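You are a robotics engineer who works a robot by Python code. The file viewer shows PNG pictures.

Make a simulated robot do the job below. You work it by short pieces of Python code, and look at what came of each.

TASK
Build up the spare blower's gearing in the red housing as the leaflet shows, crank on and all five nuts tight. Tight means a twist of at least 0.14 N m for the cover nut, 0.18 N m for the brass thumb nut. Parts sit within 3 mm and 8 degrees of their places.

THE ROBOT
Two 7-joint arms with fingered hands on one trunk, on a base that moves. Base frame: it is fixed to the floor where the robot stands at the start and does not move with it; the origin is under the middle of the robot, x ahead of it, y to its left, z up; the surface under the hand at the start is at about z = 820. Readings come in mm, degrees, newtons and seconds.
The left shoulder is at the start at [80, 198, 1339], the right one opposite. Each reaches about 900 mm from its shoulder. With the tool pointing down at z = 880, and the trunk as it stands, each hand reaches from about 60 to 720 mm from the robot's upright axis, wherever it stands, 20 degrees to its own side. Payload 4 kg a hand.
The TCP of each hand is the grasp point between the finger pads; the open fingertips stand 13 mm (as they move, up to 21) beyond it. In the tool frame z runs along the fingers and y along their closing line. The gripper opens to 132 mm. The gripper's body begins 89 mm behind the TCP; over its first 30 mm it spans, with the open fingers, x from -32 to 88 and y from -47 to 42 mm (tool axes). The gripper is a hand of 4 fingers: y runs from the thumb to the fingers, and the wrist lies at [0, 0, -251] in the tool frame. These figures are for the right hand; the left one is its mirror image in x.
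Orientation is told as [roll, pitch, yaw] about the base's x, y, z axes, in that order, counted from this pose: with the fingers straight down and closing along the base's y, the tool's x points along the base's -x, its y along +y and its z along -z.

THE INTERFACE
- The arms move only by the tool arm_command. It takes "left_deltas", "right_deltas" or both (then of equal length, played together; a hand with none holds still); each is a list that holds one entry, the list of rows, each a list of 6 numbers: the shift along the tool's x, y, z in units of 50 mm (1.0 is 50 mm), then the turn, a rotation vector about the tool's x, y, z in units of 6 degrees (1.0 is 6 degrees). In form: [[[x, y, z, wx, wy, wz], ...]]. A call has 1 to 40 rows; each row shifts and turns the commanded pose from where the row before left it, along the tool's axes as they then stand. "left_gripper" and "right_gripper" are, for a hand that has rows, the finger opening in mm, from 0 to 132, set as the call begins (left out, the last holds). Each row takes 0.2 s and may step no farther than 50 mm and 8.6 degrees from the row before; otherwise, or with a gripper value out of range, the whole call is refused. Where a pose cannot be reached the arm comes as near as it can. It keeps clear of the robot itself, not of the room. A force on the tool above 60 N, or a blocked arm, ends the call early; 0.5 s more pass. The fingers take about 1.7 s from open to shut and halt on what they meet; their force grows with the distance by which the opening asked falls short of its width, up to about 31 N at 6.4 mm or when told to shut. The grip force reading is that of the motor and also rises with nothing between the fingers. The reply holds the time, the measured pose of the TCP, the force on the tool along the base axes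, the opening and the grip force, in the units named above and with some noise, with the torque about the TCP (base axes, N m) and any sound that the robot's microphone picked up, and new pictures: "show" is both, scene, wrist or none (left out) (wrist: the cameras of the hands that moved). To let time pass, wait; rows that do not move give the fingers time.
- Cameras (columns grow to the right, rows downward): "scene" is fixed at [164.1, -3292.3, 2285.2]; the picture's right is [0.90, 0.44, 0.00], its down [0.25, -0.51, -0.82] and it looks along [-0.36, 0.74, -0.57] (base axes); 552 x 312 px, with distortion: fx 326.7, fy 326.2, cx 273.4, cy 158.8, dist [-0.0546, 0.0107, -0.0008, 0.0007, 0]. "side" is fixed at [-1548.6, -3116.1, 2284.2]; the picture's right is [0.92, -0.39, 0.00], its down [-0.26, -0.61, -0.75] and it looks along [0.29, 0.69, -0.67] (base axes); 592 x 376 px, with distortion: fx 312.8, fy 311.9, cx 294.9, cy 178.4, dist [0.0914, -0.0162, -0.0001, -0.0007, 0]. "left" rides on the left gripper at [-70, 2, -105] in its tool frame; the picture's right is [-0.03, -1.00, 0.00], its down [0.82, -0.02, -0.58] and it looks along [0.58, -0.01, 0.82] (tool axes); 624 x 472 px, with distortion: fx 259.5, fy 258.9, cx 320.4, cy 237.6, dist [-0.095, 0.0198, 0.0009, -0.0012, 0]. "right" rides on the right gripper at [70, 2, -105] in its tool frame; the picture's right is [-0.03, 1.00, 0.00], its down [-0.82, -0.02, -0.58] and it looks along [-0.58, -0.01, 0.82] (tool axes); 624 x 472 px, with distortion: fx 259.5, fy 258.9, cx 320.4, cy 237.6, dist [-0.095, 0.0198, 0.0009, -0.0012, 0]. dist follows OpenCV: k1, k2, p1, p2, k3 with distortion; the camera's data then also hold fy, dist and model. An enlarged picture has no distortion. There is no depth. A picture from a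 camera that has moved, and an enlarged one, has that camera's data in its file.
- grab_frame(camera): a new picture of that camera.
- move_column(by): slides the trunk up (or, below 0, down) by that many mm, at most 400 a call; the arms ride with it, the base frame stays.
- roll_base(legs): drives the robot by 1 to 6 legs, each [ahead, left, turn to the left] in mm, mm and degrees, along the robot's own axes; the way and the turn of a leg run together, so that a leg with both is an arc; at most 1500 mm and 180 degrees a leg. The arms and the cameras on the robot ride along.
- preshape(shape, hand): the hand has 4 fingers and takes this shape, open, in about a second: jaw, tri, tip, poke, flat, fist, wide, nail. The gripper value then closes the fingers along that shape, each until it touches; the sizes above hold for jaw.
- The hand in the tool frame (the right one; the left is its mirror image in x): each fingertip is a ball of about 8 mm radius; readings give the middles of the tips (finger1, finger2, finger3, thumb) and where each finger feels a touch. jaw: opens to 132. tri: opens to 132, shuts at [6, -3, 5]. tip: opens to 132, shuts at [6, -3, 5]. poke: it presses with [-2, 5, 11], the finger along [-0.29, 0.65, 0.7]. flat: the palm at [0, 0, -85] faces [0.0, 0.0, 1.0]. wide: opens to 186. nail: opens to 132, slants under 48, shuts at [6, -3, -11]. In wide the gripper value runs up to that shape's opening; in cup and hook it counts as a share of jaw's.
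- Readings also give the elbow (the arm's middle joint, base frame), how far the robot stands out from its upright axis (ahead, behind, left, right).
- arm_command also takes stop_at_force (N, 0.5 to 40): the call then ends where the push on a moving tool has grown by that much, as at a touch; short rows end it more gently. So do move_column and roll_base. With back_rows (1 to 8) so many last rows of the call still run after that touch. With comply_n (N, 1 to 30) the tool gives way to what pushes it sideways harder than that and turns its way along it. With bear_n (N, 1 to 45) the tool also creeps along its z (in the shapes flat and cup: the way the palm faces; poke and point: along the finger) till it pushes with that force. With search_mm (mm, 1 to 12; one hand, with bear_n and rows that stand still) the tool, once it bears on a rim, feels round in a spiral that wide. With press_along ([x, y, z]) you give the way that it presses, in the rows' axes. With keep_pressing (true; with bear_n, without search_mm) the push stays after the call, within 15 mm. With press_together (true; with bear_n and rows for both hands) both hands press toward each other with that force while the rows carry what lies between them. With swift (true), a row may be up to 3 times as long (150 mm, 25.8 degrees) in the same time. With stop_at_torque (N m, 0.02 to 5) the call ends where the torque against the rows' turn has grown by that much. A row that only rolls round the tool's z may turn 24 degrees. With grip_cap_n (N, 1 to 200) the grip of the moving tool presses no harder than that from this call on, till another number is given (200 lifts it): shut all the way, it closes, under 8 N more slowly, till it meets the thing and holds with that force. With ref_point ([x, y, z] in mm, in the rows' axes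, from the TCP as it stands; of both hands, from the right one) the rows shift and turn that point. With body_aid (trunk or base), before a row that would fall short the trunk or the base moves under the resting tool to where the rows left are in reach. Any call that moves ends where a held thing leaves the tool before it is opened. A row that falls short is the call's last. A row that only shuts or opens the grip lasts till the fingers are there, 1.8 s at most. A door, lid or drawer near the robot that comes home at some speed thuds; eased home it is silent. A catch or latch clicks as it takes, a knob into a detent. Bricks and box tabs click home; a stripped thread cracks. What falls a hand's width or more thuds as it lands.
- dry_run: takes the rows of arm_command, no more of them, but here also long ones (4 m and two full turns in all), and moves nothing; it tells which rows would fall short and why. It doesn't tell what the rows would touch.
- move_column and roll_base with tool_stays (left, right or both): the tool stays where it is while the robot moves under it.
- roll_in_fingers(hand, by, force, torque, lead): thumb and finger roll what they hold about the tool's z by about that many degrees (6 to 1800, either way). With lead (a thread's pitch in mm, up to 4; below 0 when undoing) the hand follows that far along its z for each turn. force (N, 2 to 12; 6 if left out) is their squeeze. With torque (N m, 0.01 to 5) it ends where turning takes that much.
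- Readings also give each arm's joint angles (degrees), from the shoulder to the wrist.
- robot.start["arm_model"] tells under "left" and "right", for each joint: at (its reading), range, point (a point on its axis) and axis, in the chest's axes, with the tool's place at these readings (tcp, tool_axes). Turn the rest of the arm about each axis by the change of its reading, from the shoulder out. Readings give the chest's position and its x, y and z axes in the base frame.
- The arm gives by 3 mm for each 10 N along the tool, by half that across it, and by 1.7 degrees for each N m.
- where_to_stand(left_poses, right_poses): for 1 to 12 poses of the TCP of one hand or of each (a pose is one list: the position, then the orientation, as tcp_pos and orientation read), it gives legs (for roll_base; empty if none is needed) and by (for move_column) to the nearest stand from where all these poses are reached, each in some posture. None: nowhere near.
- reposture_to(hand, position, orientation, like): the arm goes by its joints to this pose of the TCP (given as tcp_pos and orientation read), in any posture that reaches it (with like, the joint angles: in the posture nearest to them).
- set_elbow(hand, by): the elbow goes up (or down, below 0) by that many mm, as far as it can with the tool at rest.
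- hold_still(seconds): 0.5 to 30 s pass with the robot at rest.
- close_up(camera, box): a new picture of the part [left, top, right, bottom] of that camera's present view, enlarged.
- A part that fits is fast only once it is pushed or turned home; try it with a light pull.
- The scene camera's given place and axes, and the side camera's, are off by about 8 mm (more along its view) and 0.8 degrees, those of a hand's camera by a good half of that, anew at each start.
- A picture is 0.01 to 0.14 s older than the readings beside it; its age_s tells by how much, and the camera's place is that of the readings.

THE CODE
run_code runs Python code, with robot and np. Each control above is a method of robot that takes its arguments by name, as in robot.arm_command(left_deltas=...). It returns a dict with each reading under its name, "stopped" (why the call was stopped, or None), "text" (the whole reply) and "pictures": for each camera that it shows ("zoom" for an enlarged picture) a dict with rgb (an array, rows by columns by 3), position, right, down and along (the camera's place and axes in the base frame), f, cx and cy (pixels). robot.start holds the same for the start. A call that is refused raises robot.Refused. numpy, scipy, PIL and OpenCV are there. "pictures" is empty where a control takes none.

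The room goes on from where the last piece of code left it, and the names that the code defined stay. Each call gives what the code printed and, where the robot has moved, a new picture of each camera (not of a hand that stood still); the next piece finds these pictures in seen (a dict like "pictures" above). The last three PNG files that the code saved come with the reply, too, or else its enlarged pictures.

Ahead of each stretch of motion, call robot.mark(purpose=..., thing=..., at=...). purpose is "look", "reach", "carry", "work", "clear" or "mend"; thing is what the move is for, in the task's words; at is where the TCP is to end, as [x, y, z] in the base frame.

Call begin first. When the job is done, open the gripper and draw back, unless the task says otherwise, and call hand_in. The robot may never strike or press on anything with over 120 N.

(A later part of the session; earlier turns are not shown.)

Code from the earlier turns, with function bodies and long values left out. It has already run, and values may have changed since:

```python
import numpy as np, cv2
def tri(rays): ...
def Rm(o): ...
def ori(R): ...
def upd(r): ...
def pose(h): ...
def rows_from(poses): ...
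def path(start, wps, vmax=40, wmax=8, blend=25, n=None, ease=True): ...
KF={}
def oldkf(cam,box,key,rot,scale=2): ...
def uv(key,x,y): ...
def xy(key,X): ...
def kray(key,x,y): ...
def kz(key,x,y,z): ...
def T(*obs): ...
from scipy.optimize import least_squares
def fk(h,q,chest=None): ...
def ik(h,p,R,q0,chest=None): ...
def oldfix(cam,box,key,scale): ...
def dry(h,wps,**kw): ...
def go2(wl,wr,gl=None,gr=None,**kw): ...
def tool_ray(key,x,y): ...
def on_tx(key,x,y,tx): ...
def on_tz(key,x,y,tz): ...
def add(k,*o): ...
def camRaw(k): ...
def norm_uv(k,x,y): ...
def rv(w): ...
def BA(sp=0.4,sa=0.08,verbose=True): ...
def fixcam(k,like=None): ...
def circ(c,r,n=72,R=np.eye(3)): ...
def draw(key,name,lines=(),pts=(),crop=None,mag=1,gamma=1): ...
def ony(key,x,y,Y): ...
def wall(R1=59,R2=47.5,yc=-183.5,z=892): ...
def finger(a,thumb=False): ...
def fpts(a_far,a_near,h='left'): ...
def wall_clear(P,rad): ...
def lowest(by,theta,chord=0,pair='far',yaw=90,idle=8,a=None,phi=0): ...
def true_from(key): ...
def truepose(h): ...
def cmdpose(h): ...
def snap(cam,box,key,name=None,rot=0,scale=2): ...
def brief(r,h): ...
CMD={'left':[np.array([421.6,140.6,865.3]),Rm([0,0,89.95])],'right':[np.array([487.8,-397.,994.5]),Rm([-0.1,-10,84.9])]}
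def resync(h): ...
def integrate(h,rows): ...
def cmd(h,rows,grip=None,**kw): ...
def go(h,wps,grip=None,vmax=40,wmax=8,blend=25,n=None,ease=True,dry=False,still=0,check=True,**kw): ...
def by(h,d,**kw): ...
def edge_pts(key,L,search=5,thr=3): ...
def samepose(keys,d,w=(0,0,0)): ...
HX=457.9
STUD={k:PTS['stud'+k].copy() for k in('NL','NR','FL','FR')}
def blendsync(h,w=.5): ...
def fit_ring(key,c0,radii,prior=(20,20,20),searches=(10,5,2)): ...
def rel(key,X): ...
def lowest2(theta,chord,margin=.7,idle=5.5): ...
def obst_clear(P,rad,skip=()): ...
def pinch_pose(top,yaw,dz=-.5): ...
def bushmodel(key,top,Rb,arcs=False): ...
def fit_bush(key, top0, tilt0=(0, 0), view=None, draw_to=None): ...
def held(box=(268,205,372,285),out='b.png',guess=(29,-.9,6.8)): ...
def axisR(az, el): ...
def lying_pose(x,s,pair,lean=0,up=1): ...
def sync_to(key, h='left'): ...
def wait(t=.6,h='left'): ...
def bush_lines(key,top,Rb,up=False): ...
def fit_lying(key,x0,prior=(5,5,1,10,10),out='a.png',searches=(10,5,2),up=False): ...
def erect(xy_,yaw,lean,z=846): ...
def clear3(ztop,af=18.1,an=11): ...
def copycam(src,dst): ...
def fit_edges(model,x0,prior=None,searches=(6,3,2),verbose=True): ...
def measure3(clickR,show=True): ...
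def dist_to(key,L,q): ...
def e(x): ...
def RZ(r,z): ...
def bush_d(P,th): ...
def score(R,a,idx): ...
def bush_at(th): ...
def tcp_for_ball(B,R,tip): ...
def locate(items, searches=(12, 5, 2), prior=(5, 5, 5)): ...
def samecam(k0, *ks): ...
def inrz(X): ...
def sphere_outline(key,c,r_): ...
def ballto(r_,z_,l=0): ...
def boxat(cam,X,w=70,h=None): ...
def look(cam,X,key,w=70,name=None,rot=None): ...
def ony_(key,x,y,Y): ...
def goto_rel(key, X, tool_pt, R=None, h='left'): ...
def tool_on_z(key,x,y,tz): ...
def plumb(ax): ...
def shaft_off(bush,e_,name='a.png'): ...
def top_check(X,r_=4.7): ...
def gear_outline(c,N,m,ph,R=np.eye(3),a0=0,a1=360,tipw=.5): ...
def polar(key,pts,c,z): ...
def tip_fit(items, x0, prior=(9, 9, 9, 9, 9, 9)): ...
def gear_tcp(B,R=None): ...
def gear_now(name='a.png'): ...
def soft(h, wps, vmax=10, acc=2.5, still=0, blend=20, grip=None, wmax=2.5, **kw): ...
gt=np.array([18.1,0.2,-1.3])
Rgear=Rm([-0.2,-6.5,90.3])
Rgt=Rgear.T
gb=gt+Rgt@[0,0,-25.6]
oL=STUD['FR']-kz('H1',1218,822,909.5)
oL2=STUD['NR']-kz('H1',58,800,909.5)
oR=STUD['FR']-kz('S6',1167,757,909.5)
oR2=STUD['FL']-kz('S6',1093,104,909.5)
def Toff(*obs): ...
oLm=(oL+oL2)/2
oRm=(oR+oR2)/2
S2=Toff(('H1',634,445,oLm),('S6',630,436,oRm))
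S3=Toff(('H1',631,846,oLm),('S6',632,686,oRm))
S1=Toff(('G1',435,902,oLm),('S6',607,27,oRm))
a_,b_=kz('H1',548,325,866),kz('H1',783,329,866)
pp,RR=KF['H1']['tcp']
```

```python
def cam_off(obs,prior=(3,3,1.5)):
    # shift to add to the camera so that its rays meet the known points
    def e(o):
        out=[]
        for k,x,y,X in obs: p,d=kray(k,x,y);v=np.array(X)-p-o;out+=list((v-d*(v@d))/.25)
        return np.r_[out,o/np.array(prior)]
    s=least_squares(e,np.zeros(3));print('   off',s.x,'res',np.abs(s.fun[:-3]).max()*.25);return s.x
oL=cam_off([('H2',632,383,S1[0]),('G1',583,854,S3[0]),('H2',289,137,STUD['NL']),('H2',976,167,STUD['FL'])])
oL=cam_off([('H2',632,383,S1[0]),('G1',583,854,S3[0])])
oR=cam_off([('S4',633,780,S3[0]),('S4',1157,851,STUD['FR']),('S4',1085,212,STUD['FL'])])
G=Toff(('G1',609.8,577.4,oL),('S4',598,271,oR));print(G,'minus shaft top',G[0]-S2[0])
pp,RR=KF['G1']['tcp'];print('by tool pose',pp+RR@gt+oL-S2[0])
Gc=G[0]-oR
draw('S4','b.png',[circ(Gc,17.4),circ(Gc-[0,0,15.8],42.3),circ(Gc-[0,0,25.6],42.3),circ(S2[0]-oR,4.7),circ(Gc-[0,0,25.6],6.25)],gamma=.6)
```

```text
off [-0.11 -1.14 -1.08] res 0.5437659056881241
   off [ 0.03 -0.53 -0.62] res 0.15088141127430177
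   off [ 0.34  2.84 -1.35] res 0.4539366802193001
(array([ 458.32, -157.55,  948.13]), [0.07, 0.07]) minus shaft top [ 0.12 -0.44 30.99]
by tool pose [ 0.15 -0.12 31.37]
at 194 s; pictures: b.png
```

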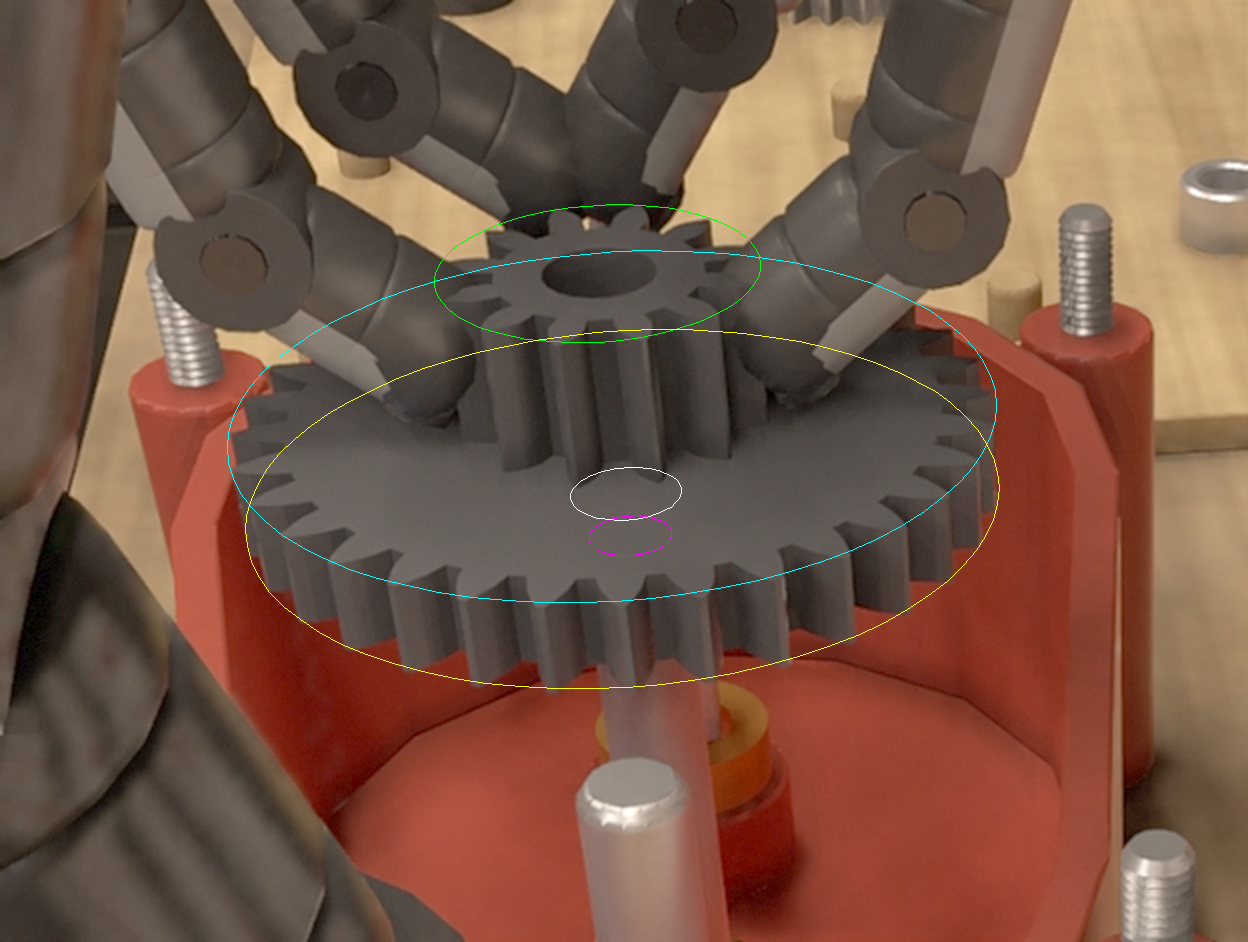

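```python
go('left',[(CMD['left'][0]+[0,0,-34],None)],vmax=5,stop_at_force=3)
gear_now('a.png');look('right',(HX,-158,905),'S4',100,'b.png');
```

```text
t 196.2 stop: None | left [457.4, -139.7, 914.3] [-0.4, -6.6, 90.4] F [0.7, 0.5, -3.4] T [0.08, -0.03, 0.0] w 5.3 gf 30.4
   > left_touch: [-, [17.6, 16.0, 3.7], [17.9, -16.0, 3.7], -]
   cmd [ 458.71 -139.87  916.36] [-0.2 -6.5 90.3] cam [ 457.88 -139.75  913.49] tips [[-17.5, 6.1, 4.6], [17.8, 19.4, 3.5], [18.5, -19.6, 4.1], [-17.5, -2.0, 3.7]]
bore in tool [18.77  0.17 -0.65] px [609.9  578.17]
at 196 s; pictures: scene, left, side, a.png, b.png
```

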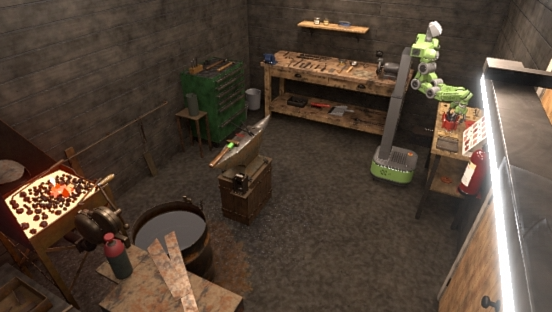

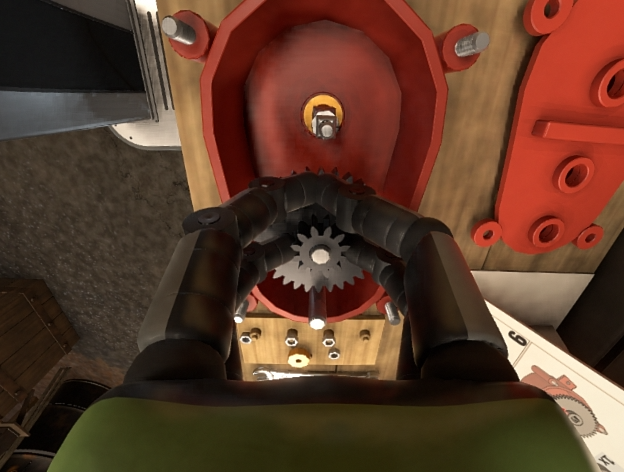

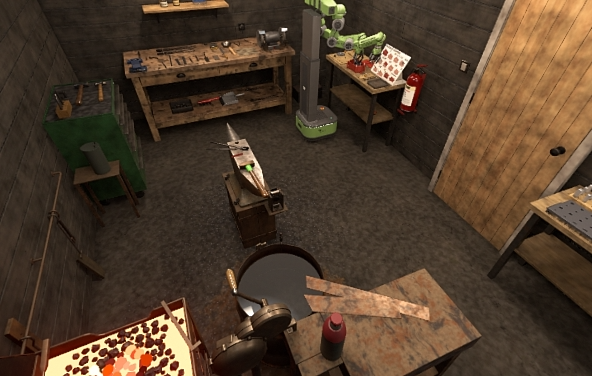

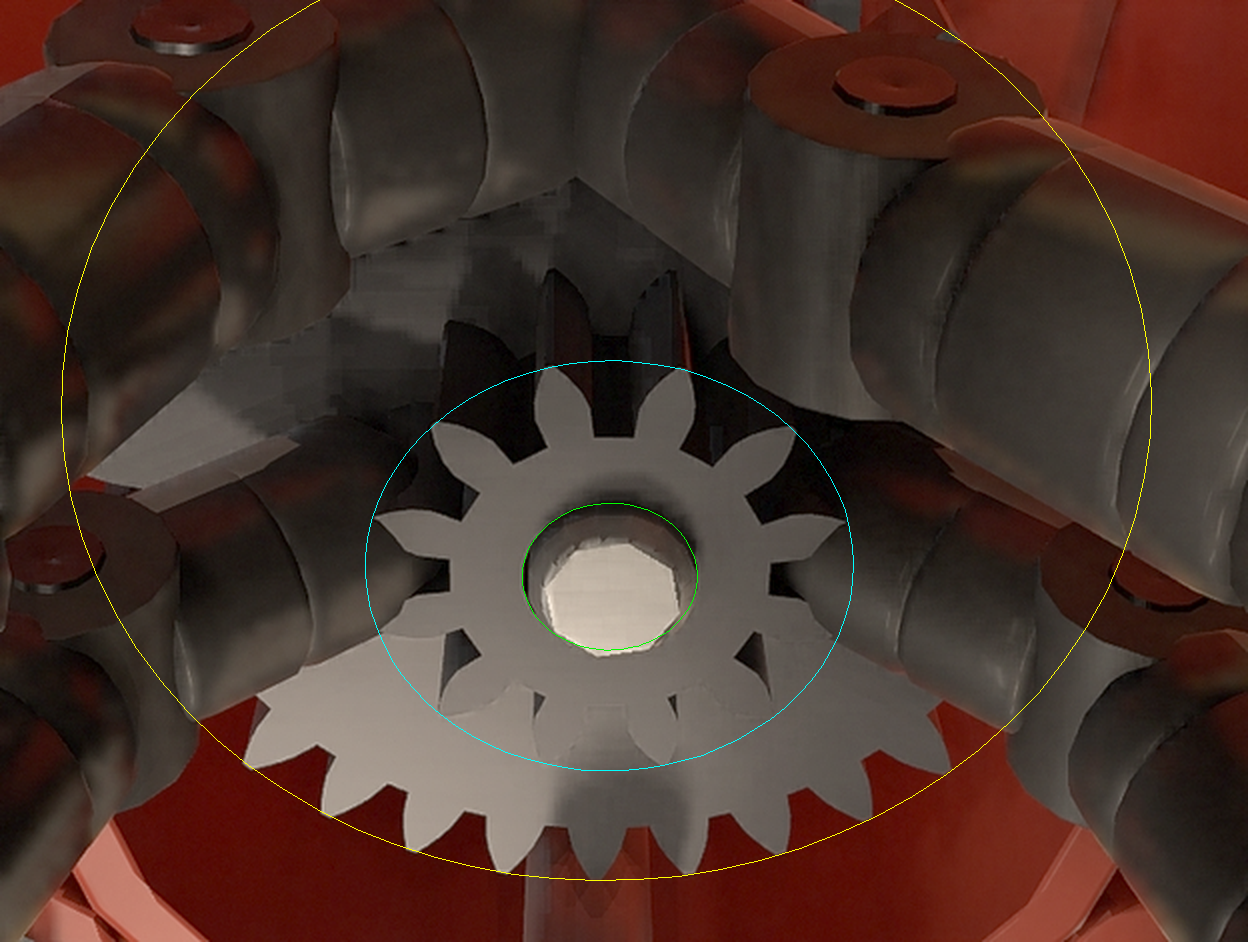

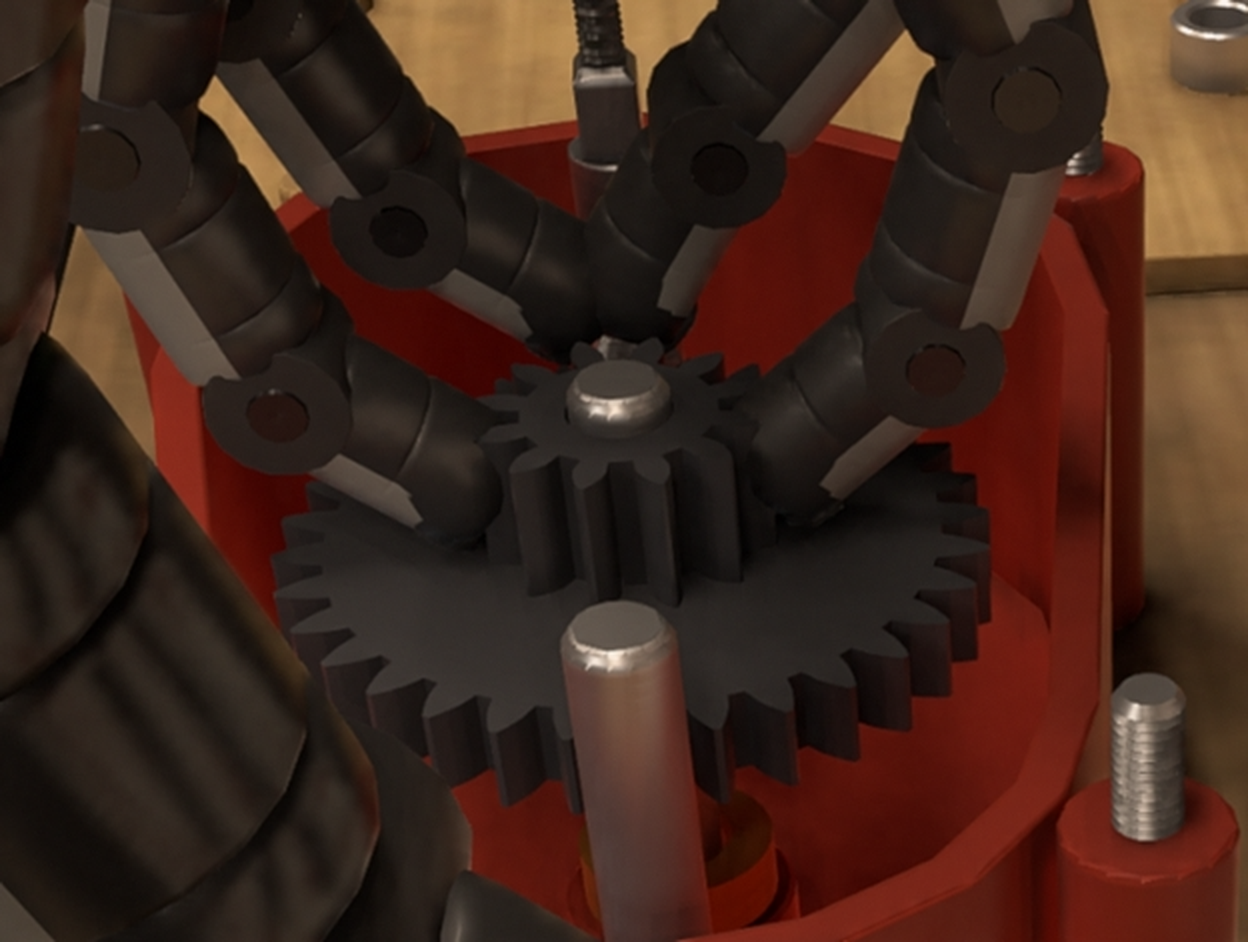

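```python
go('left',[(CMD['left'][0]+[0.2,0,-38],None)],vmax=5,stop_at_force=4)
snap('left',[240,170,400,330],'G1');draw('G1','a.png',[],gamma=.55);look('right',(HX,-158,890),'S4',100,'b.png');
```

```text
t 198.4 stop: stopped in row 8 (left hand): the force on the tool changed by as much as was asked; the commanded pose now lies on the row's line, as far along as the tool got | left [459.2, -140.7, 890.0] [-0.4, -6.4, 90.5] F [-0.1, 3.3, -1.3] T [0.05, -0.03, 0.04] w 5.3 gf 30.8
   > left_touch: [-, [18.7, 16.4, 3.9], [19.3, -16.0, 4.2], -]
   > stopped in row 8 (left hand): the force on the tool changed by as much as was asked; the commanded pose now lies on the row's line, as far along as the tool got
   resynced
   cmd [ 458.99 -140.59  889.97] [-0.4 -6.4 90.5] cam [ 458.51 -140.34  889.9 ] tips [[-17.5, 6.1, 4.6], [17.8, 19.4, 3.5], [18.5, -19.6, 4.1], [-17.5, -2.0, 3.7]]
at 198 s; pictures: scene, left, side, a.png, b.png
```

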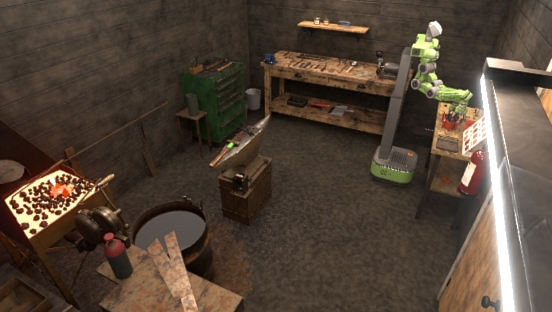

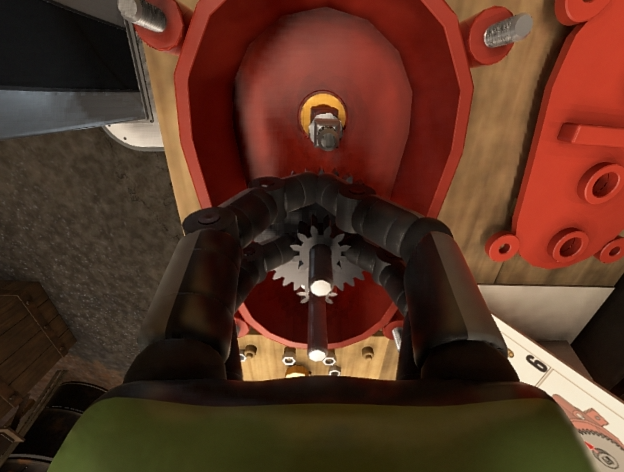

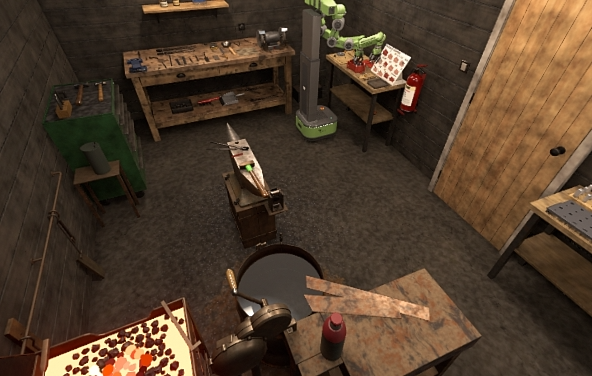

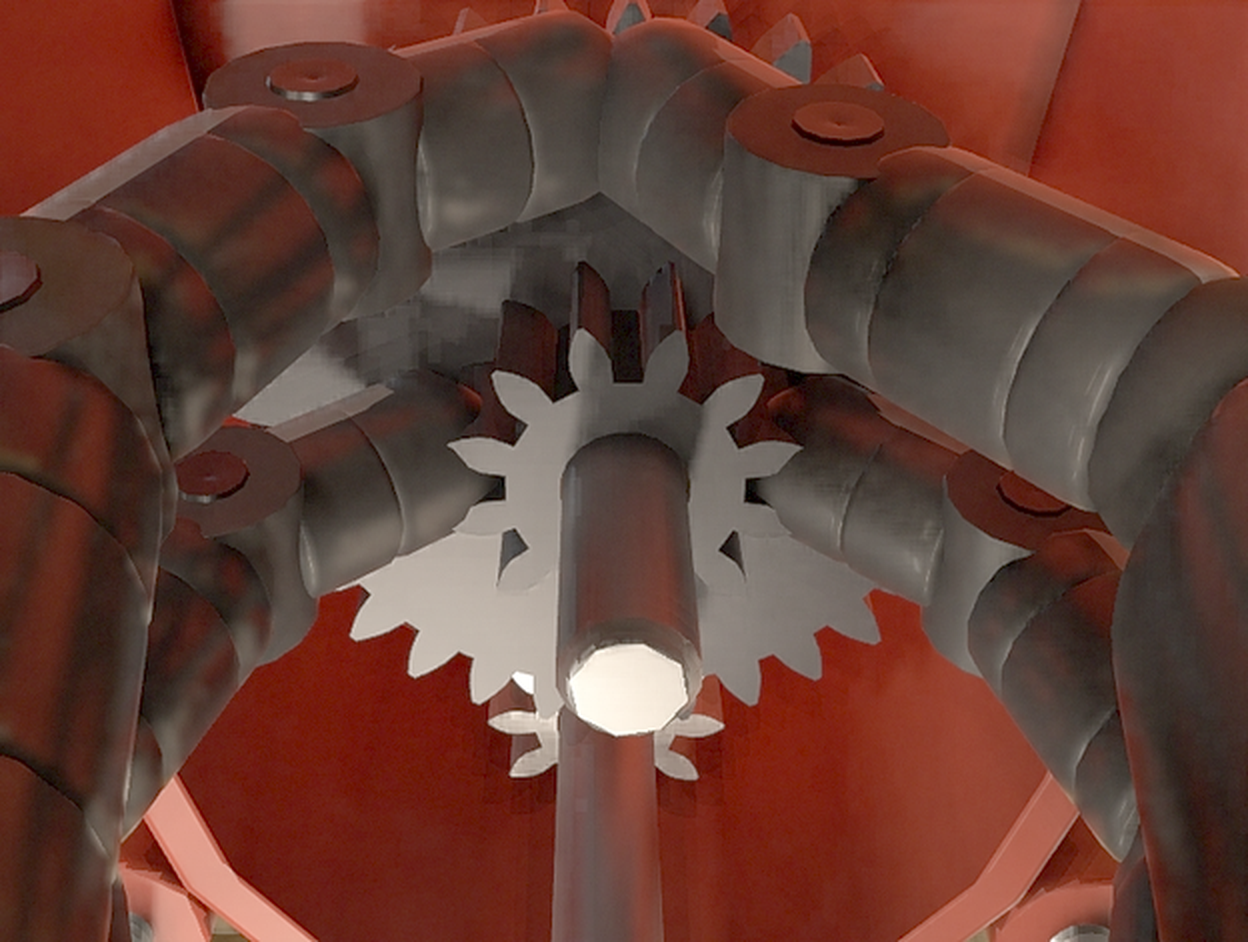

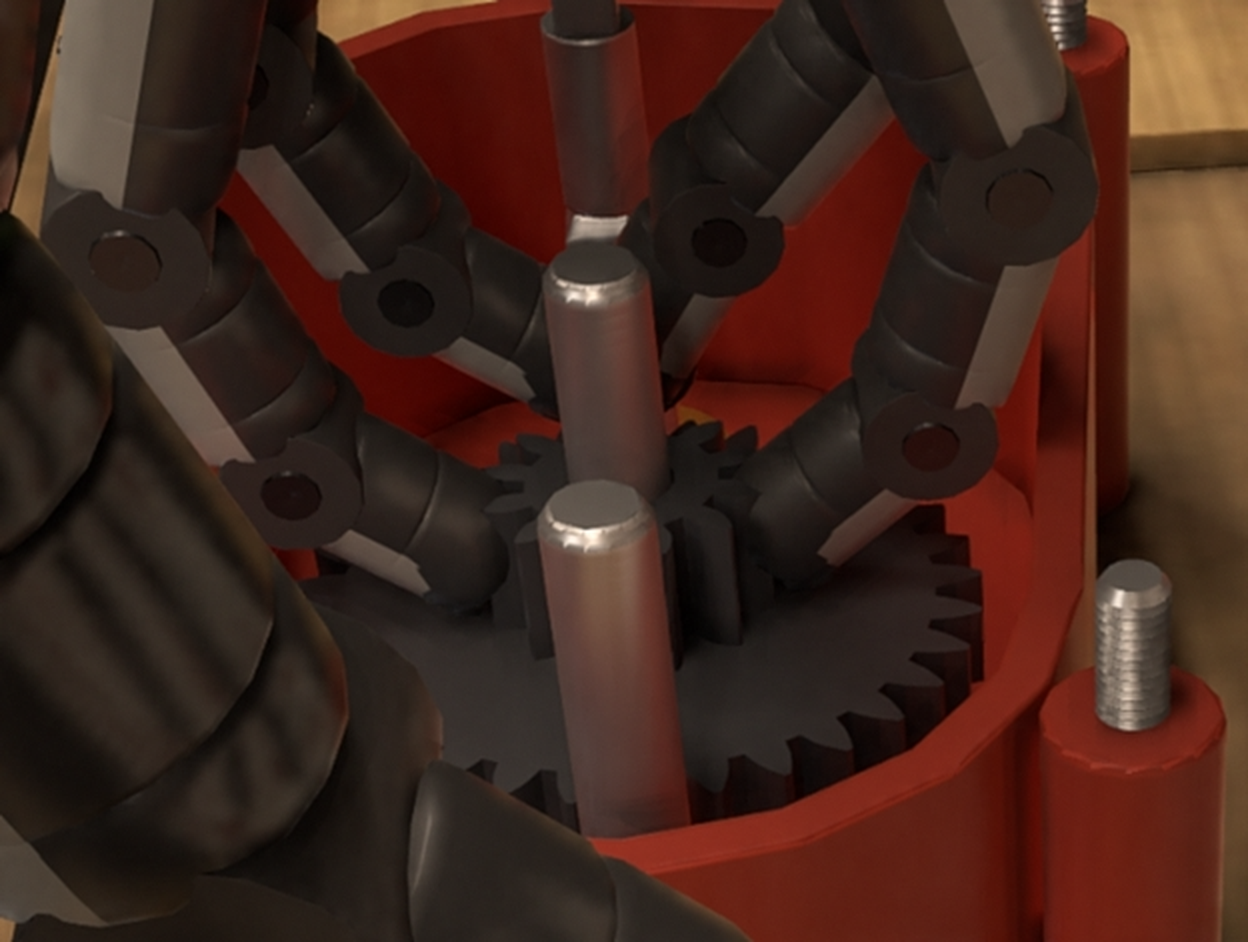

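```python
c0=CMD['left'][0].copy()
go('left',[(c0+[-.3,1.2,-1],None),(c0+[-.3,1.2,-13],None)],vmax=3.5,blend=1,stop_at_force=6)
snap('left',[240,170,400,330],'G1');draw('G1','a.png',[],gamma=.55);look('right',(HX,-158,890),'S4',100,'b.png');
```

```text
t 199.7 stop: stopped in row 4 (left hand): the force on the tool changed by as much as was asked; the commanded pose now lies on the row's line, as far along as the tool got | left [459.1, -140.3, 887.4] [-0.4, -6.4, 90.4] F [-0.9, 3.1, 0.1] T [-0.01, 0.0, -0.01] w 5.7 gf 30.4
   > left_touch: [-, [19.4, 15.9, 4.0], [18.5, -15.8, 3.7], -]
   > stopped in row 4 (left hand): the force on the tool changed by as much as was asked; the commanded pose now lies on the row's line, as far along as the tool got
   resynced
   cmd [ 458.98 -139.8   887.82] [-0.4 -6.4 90.4] cam [ 458.69 -138.65  888.79] tips [[-17.5, 6.1, 4.6], [17.8, 19.4, 3.5], [18.5, -19.6, 4.1], [-17.5, -2.0, 3.7]]
at 200 s; pictures: scene, side, a.png, b.png
```

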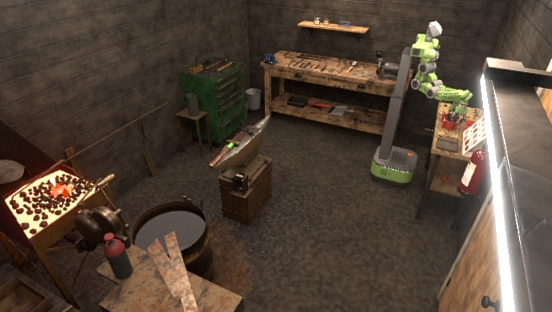

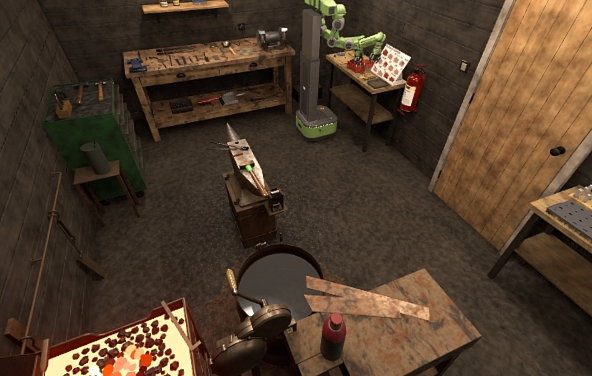

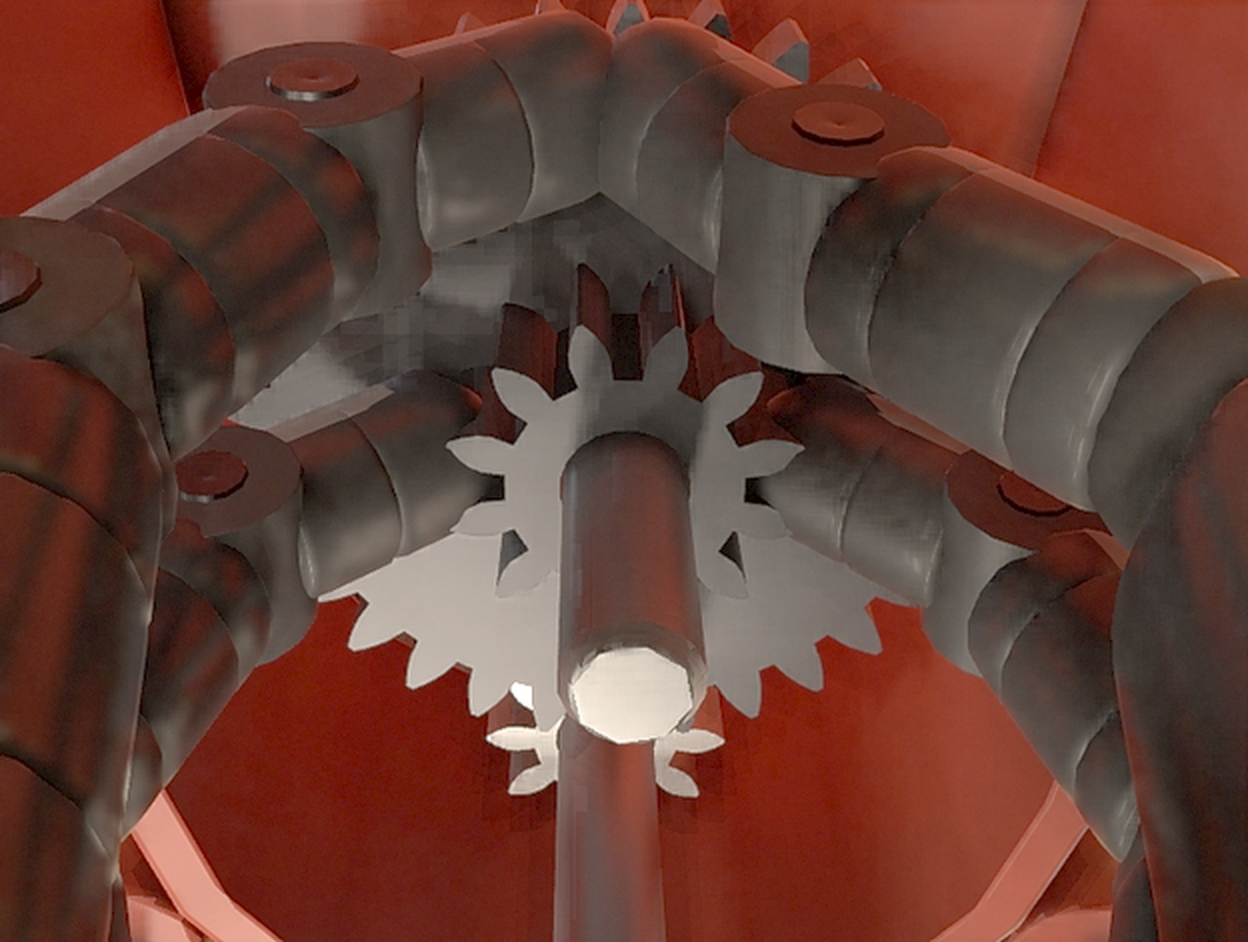

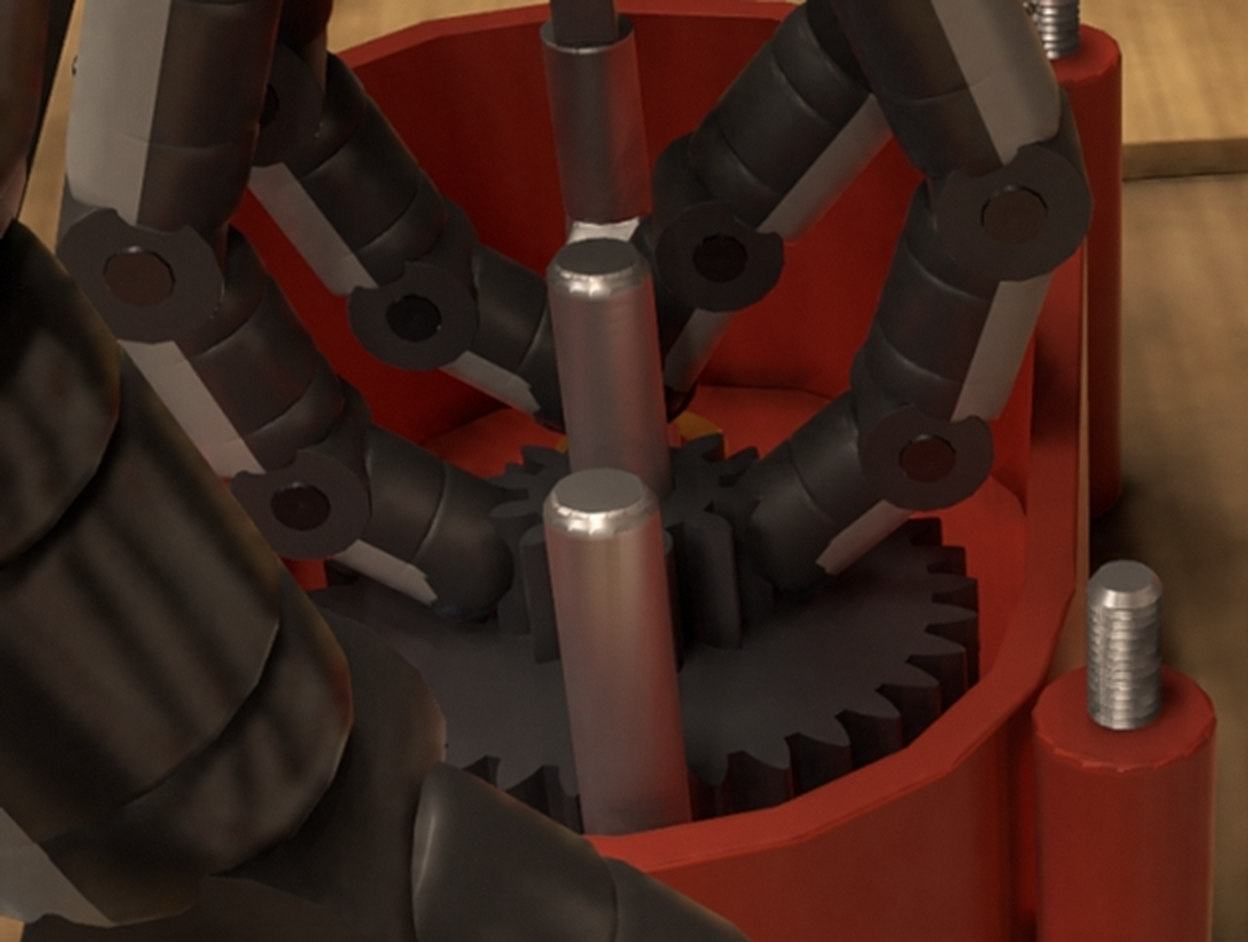

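```python
snap('left',[275,270,365,338],'G3');pp,RR=KF['G3']['tcp']
snap('left',[240,170,400,330],'G1')
x=tip_fit([('G1',[(582,326),(676,328),(493,369),(761,373),(446,444),(805,449),(497,595),(746,598)],17.4,12,15,0),('G1',[(347,649),(407,687),(475,713),(753,716),(821,689),(881,653),(319,600)],42.3,32,0,-15.8)],np.r_[pp+RR@gt,0,0,0])
y_=tip_fit([('G1',[(487,738),(724,741),(509,794),(698,795),(510,686)],15,10,0,0)],np.r_[HX+.5,-210,864.5,0,0,0],prior=(9,9,1.5,.5,.5,9))
Rg=rv([x[3],x[4],0])@rv([0,0,x[5]]);Rp=rv([y_[3],y_[4],0])@rv([0,0,y_[5]])
print('disc tooth (pitch pt, bottom)',x[:3]+Rg@[0,-40,-25.6],'pinion gap',y_[:3]+Rp@[0,12.5,0])
draw('G3','a.png',gear_outline(y_[:3],10,2.5,0,Rp),gamma=.55)
```

```text
fit [ 458.65 -156.64  888.01   -3.63    0.07    0.44] rms px 3.7
   fit [ 458.24 -209.87  864.65   -0.11    0.1    -0.11] rms px 1.2
disc tooth (pitch pt, bottom) [ 458.93 -198.18  865.  ] pinion gap [ 458.26 -197.37  864.63]
at 200 s; pictures: a.png
```

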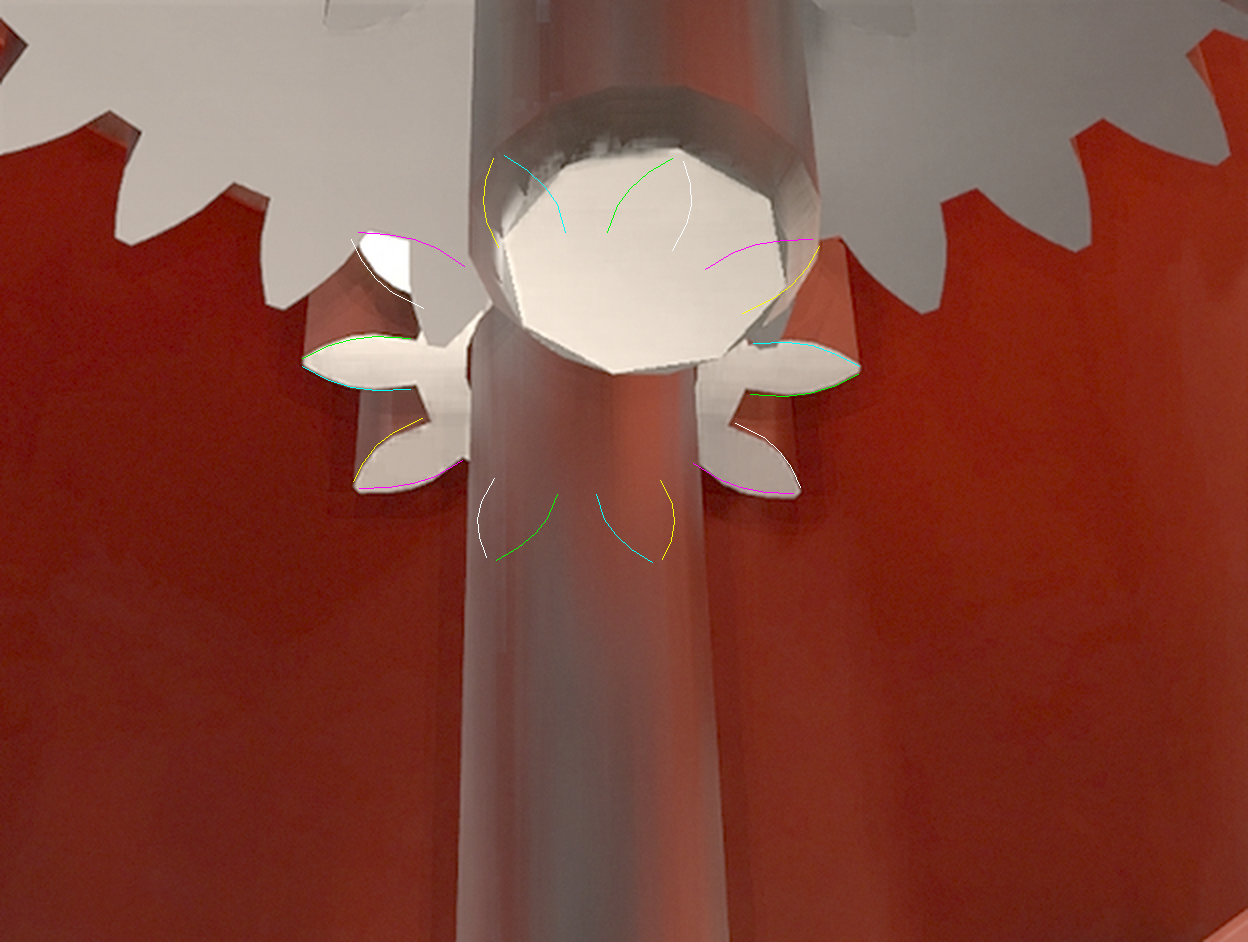

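```python
def about(h,pt_tool,dR,shift=(0,0,0)):
    p,R=CMD[h];c=p+R@np.array(pt_tool,float);Rn=dR@R;return (c+np.array(shift,float)-Rn@np.array(pt_tool,float),Rn)
go('left',[about('left',gt,rv([0,0,-1.4])@rv([2.2,0,0]),(-0.2,0,4.5))],n=2,still=2)
snap('left',[275,270,365,338],'G3','b.png');snap('left',[240,170,400,330],'G1');draw('G1','a.png',[],gamma=.55)
```

```text
t 200.7 stop: None | left [458.9, -139.2, 892.0] [-0.2, -8.5, 89.4] F [-0.8, 0.2, -3.5] T [0.05, 0.03, 0.0] w 5.7 gf 31.0
   > left_mean force: [-0.15, -0.17, -3.83]
   > left_touch: [-, [18.5, 16.6, 4.2], [18.0, -16.3, 4.1], -]
   > right_mean force: [0.03, 0.49, 0.4]
   cmd [ 459.22 -139.85  893.01] [-0.42 -8.6  89.  ] cam [ 458.03 -139.8   892.15] tips [[-17.5, 6.1, 4.6], [17.8, 19.4, 3.5], [18.5, -19.6, 4.1], [-17.5, -2.0, 3.7]]
at 201 s; pictures: scene, left, side, b.png, a.png
```

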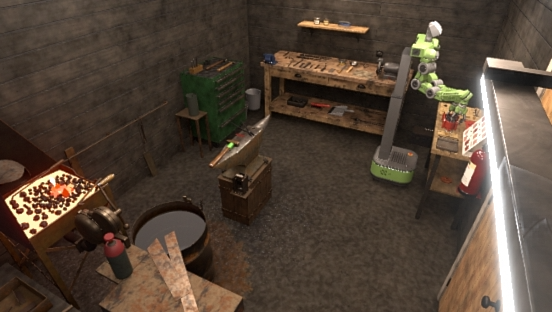

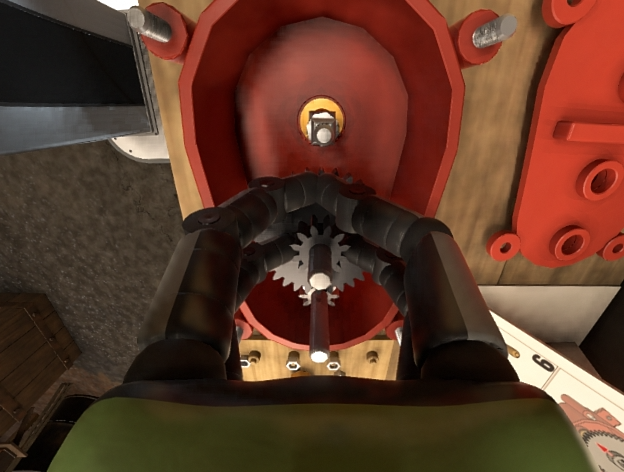

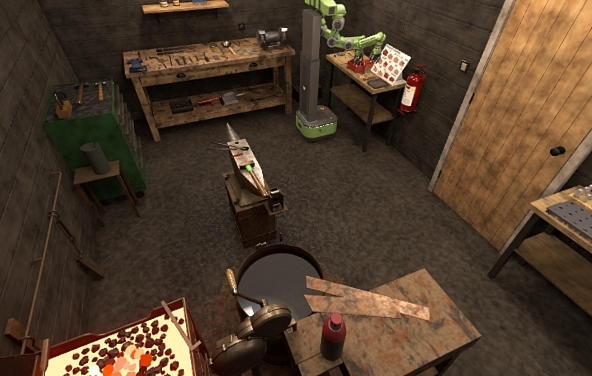

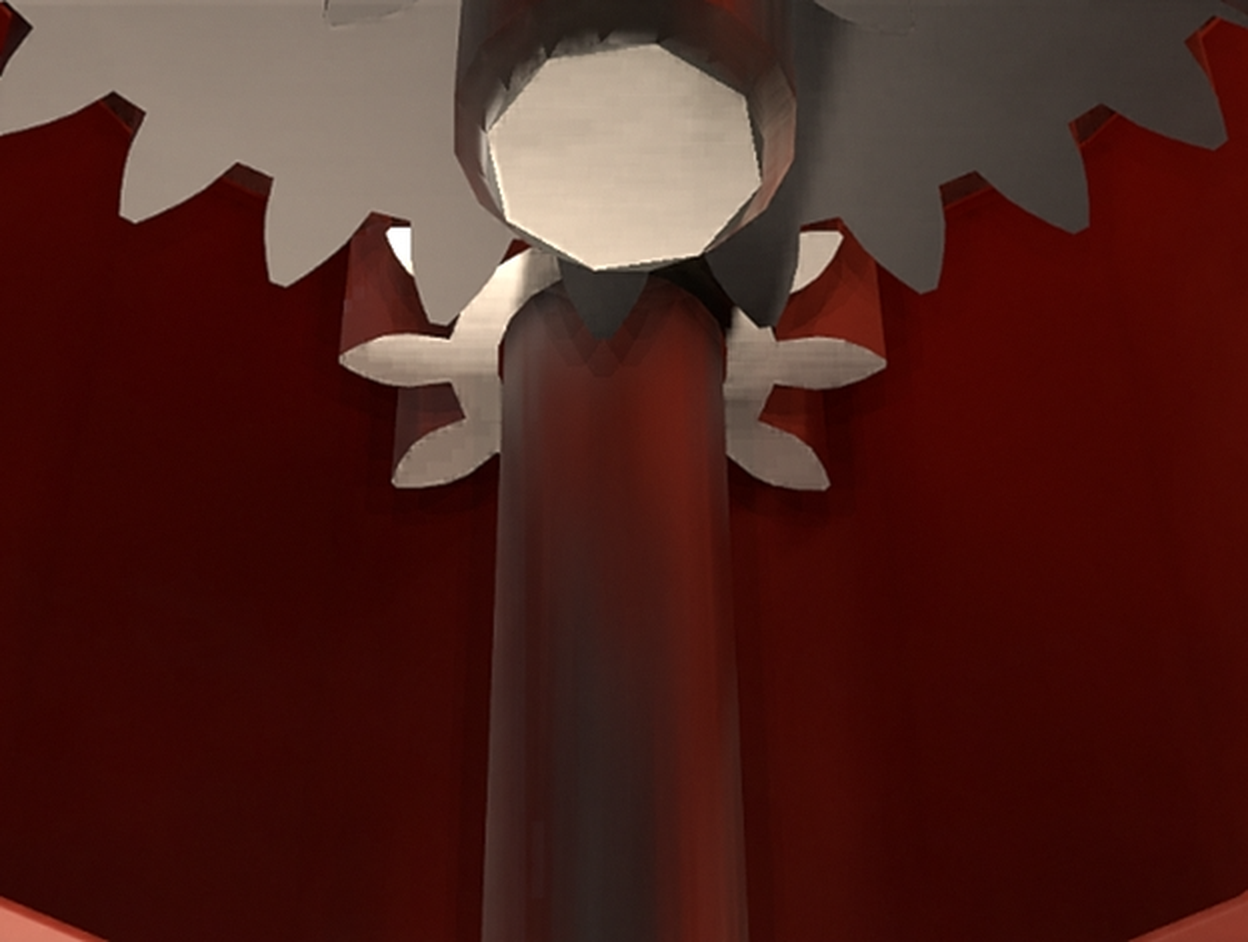

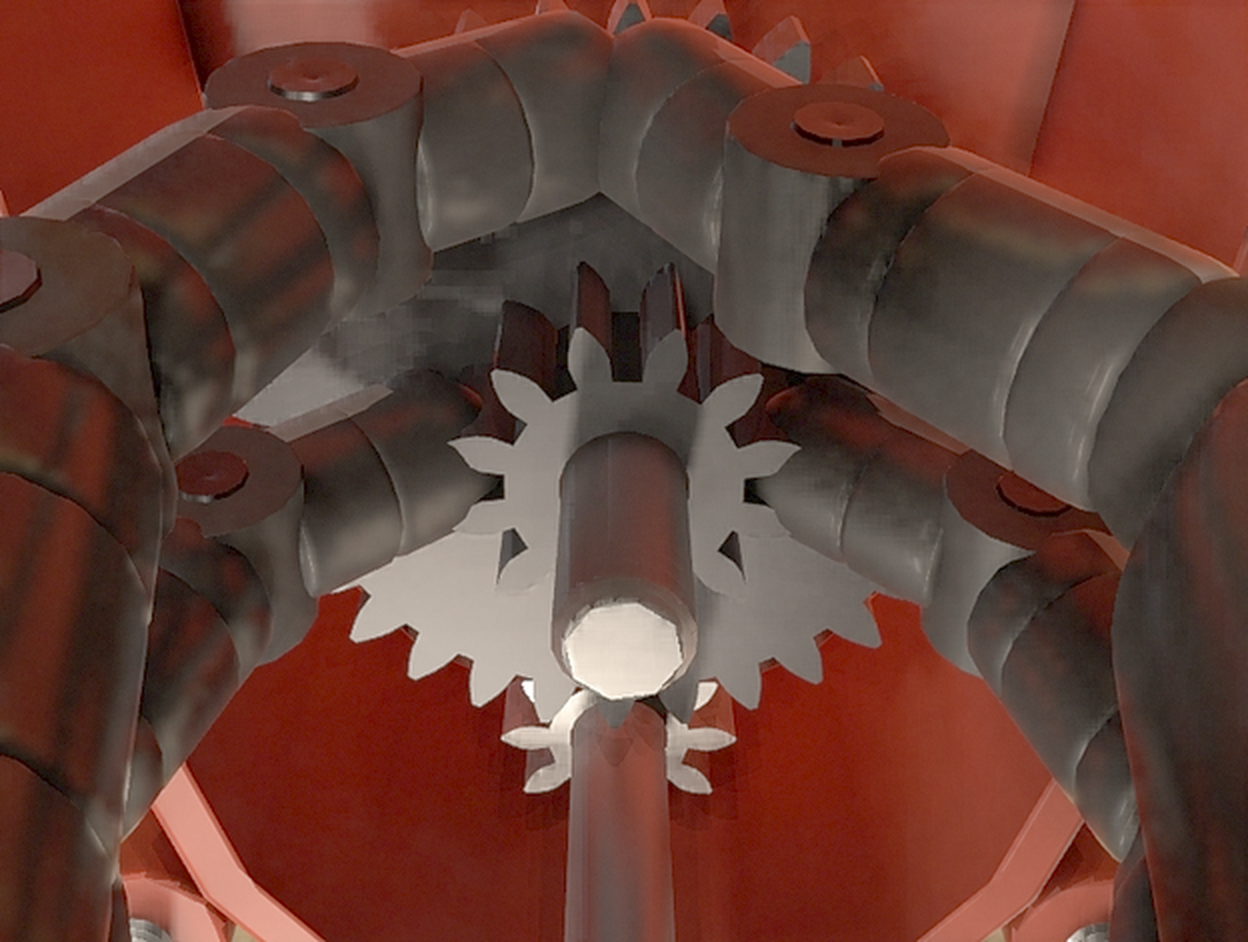

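```python
pp,RR=KF['G3']['tcp']
x=tip_fit([('G1',[(582,328),(676,330),(493,371),(761,374),(448,443),(801,448),(497,588)],17.4,12,15,0),('G3',[(128,219),(279,285),(438,323),(604,338),(768,326),(929,291),(1081,230),(1220,145)],42.3,32,0,-15.8),('G1',[(631,3),(715,13),(803,41)],42.3,32,0,-15.8)],np.r_[pp+RR@gt,0,0,0])
y_=tip_fit([('G3',[(339,358),(885,364),(393,483),(829,486),(387,229),(843,233)],15,10,0,0)],np.r_[HX+.5,-210,864.5,0,0,0],prior=(9,9,1.5,.5,.5,9))
Rg=rv([x[3],x[4],0])@rv([0,0,x[5]]);Rp=rv([y_[3],y_[4],0])@rv([0,0,y_[5]])
print('disc tooth (pitch pt, bottom)',x[:3]+Rg@[0,-40,-25.6],'pinion gap',y_[:3]+Rp@[0,12.5,0])
```

```text
fit [ 457.51 -158.    890.03   -0.28   -0.03   -0.65] rms px 1.7
   fit [ 457.68 -211.32  863.17   -0.02   -0.19   -0.42] rms px 1.0
disc tooth (pitch pt, bottom) [ 457.06 -198.12  864.63] pinion gap [ 457.77 -198.82  863.17]
at 201 s; pictures: none, as the robot has not moved
```

```python
w1=about('left',gt,rv([0,0,0.8]),(0.15,0,-0.3));w2=about('left',gt,rv([0,0,0.9]),(0.15,0,-14))
go('left',[w1,w2],vmax=2.5,wmax=2,blend=0,stop_at_force=4)
snap('left',[275,270,365,338],'G3','b.png');snap('left',[240,170,400,330],'G1');draw('G1','a.png',[],gamma=.55)
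```

```text
t 203.4 stop: None | left [459.4, -138.1, 881.0] [-0.1, -8.5, 89.7] F [-0.4, -1.0, 1.2] T [0.0, -0.02, -0.04] w 5.7 gf 31.1
   > left_touch: [-, [18.2, 15.9, 4.4], [18.0, -16.2, 3.2], -]
   cmd [ 459.08 -139.85  879.01] [-0.42 -8.6  89.9 ] cam [ 458.1  -138.22  880.74] tips [[-17.5, 6.1, 4.6], [17.8, 19.4, 3.5], [18.5, -19.6, 4.1], [-17.5, -2.0, 3.7]]
at 203 s; pictures: scene, left, side, b.png, a.png
```

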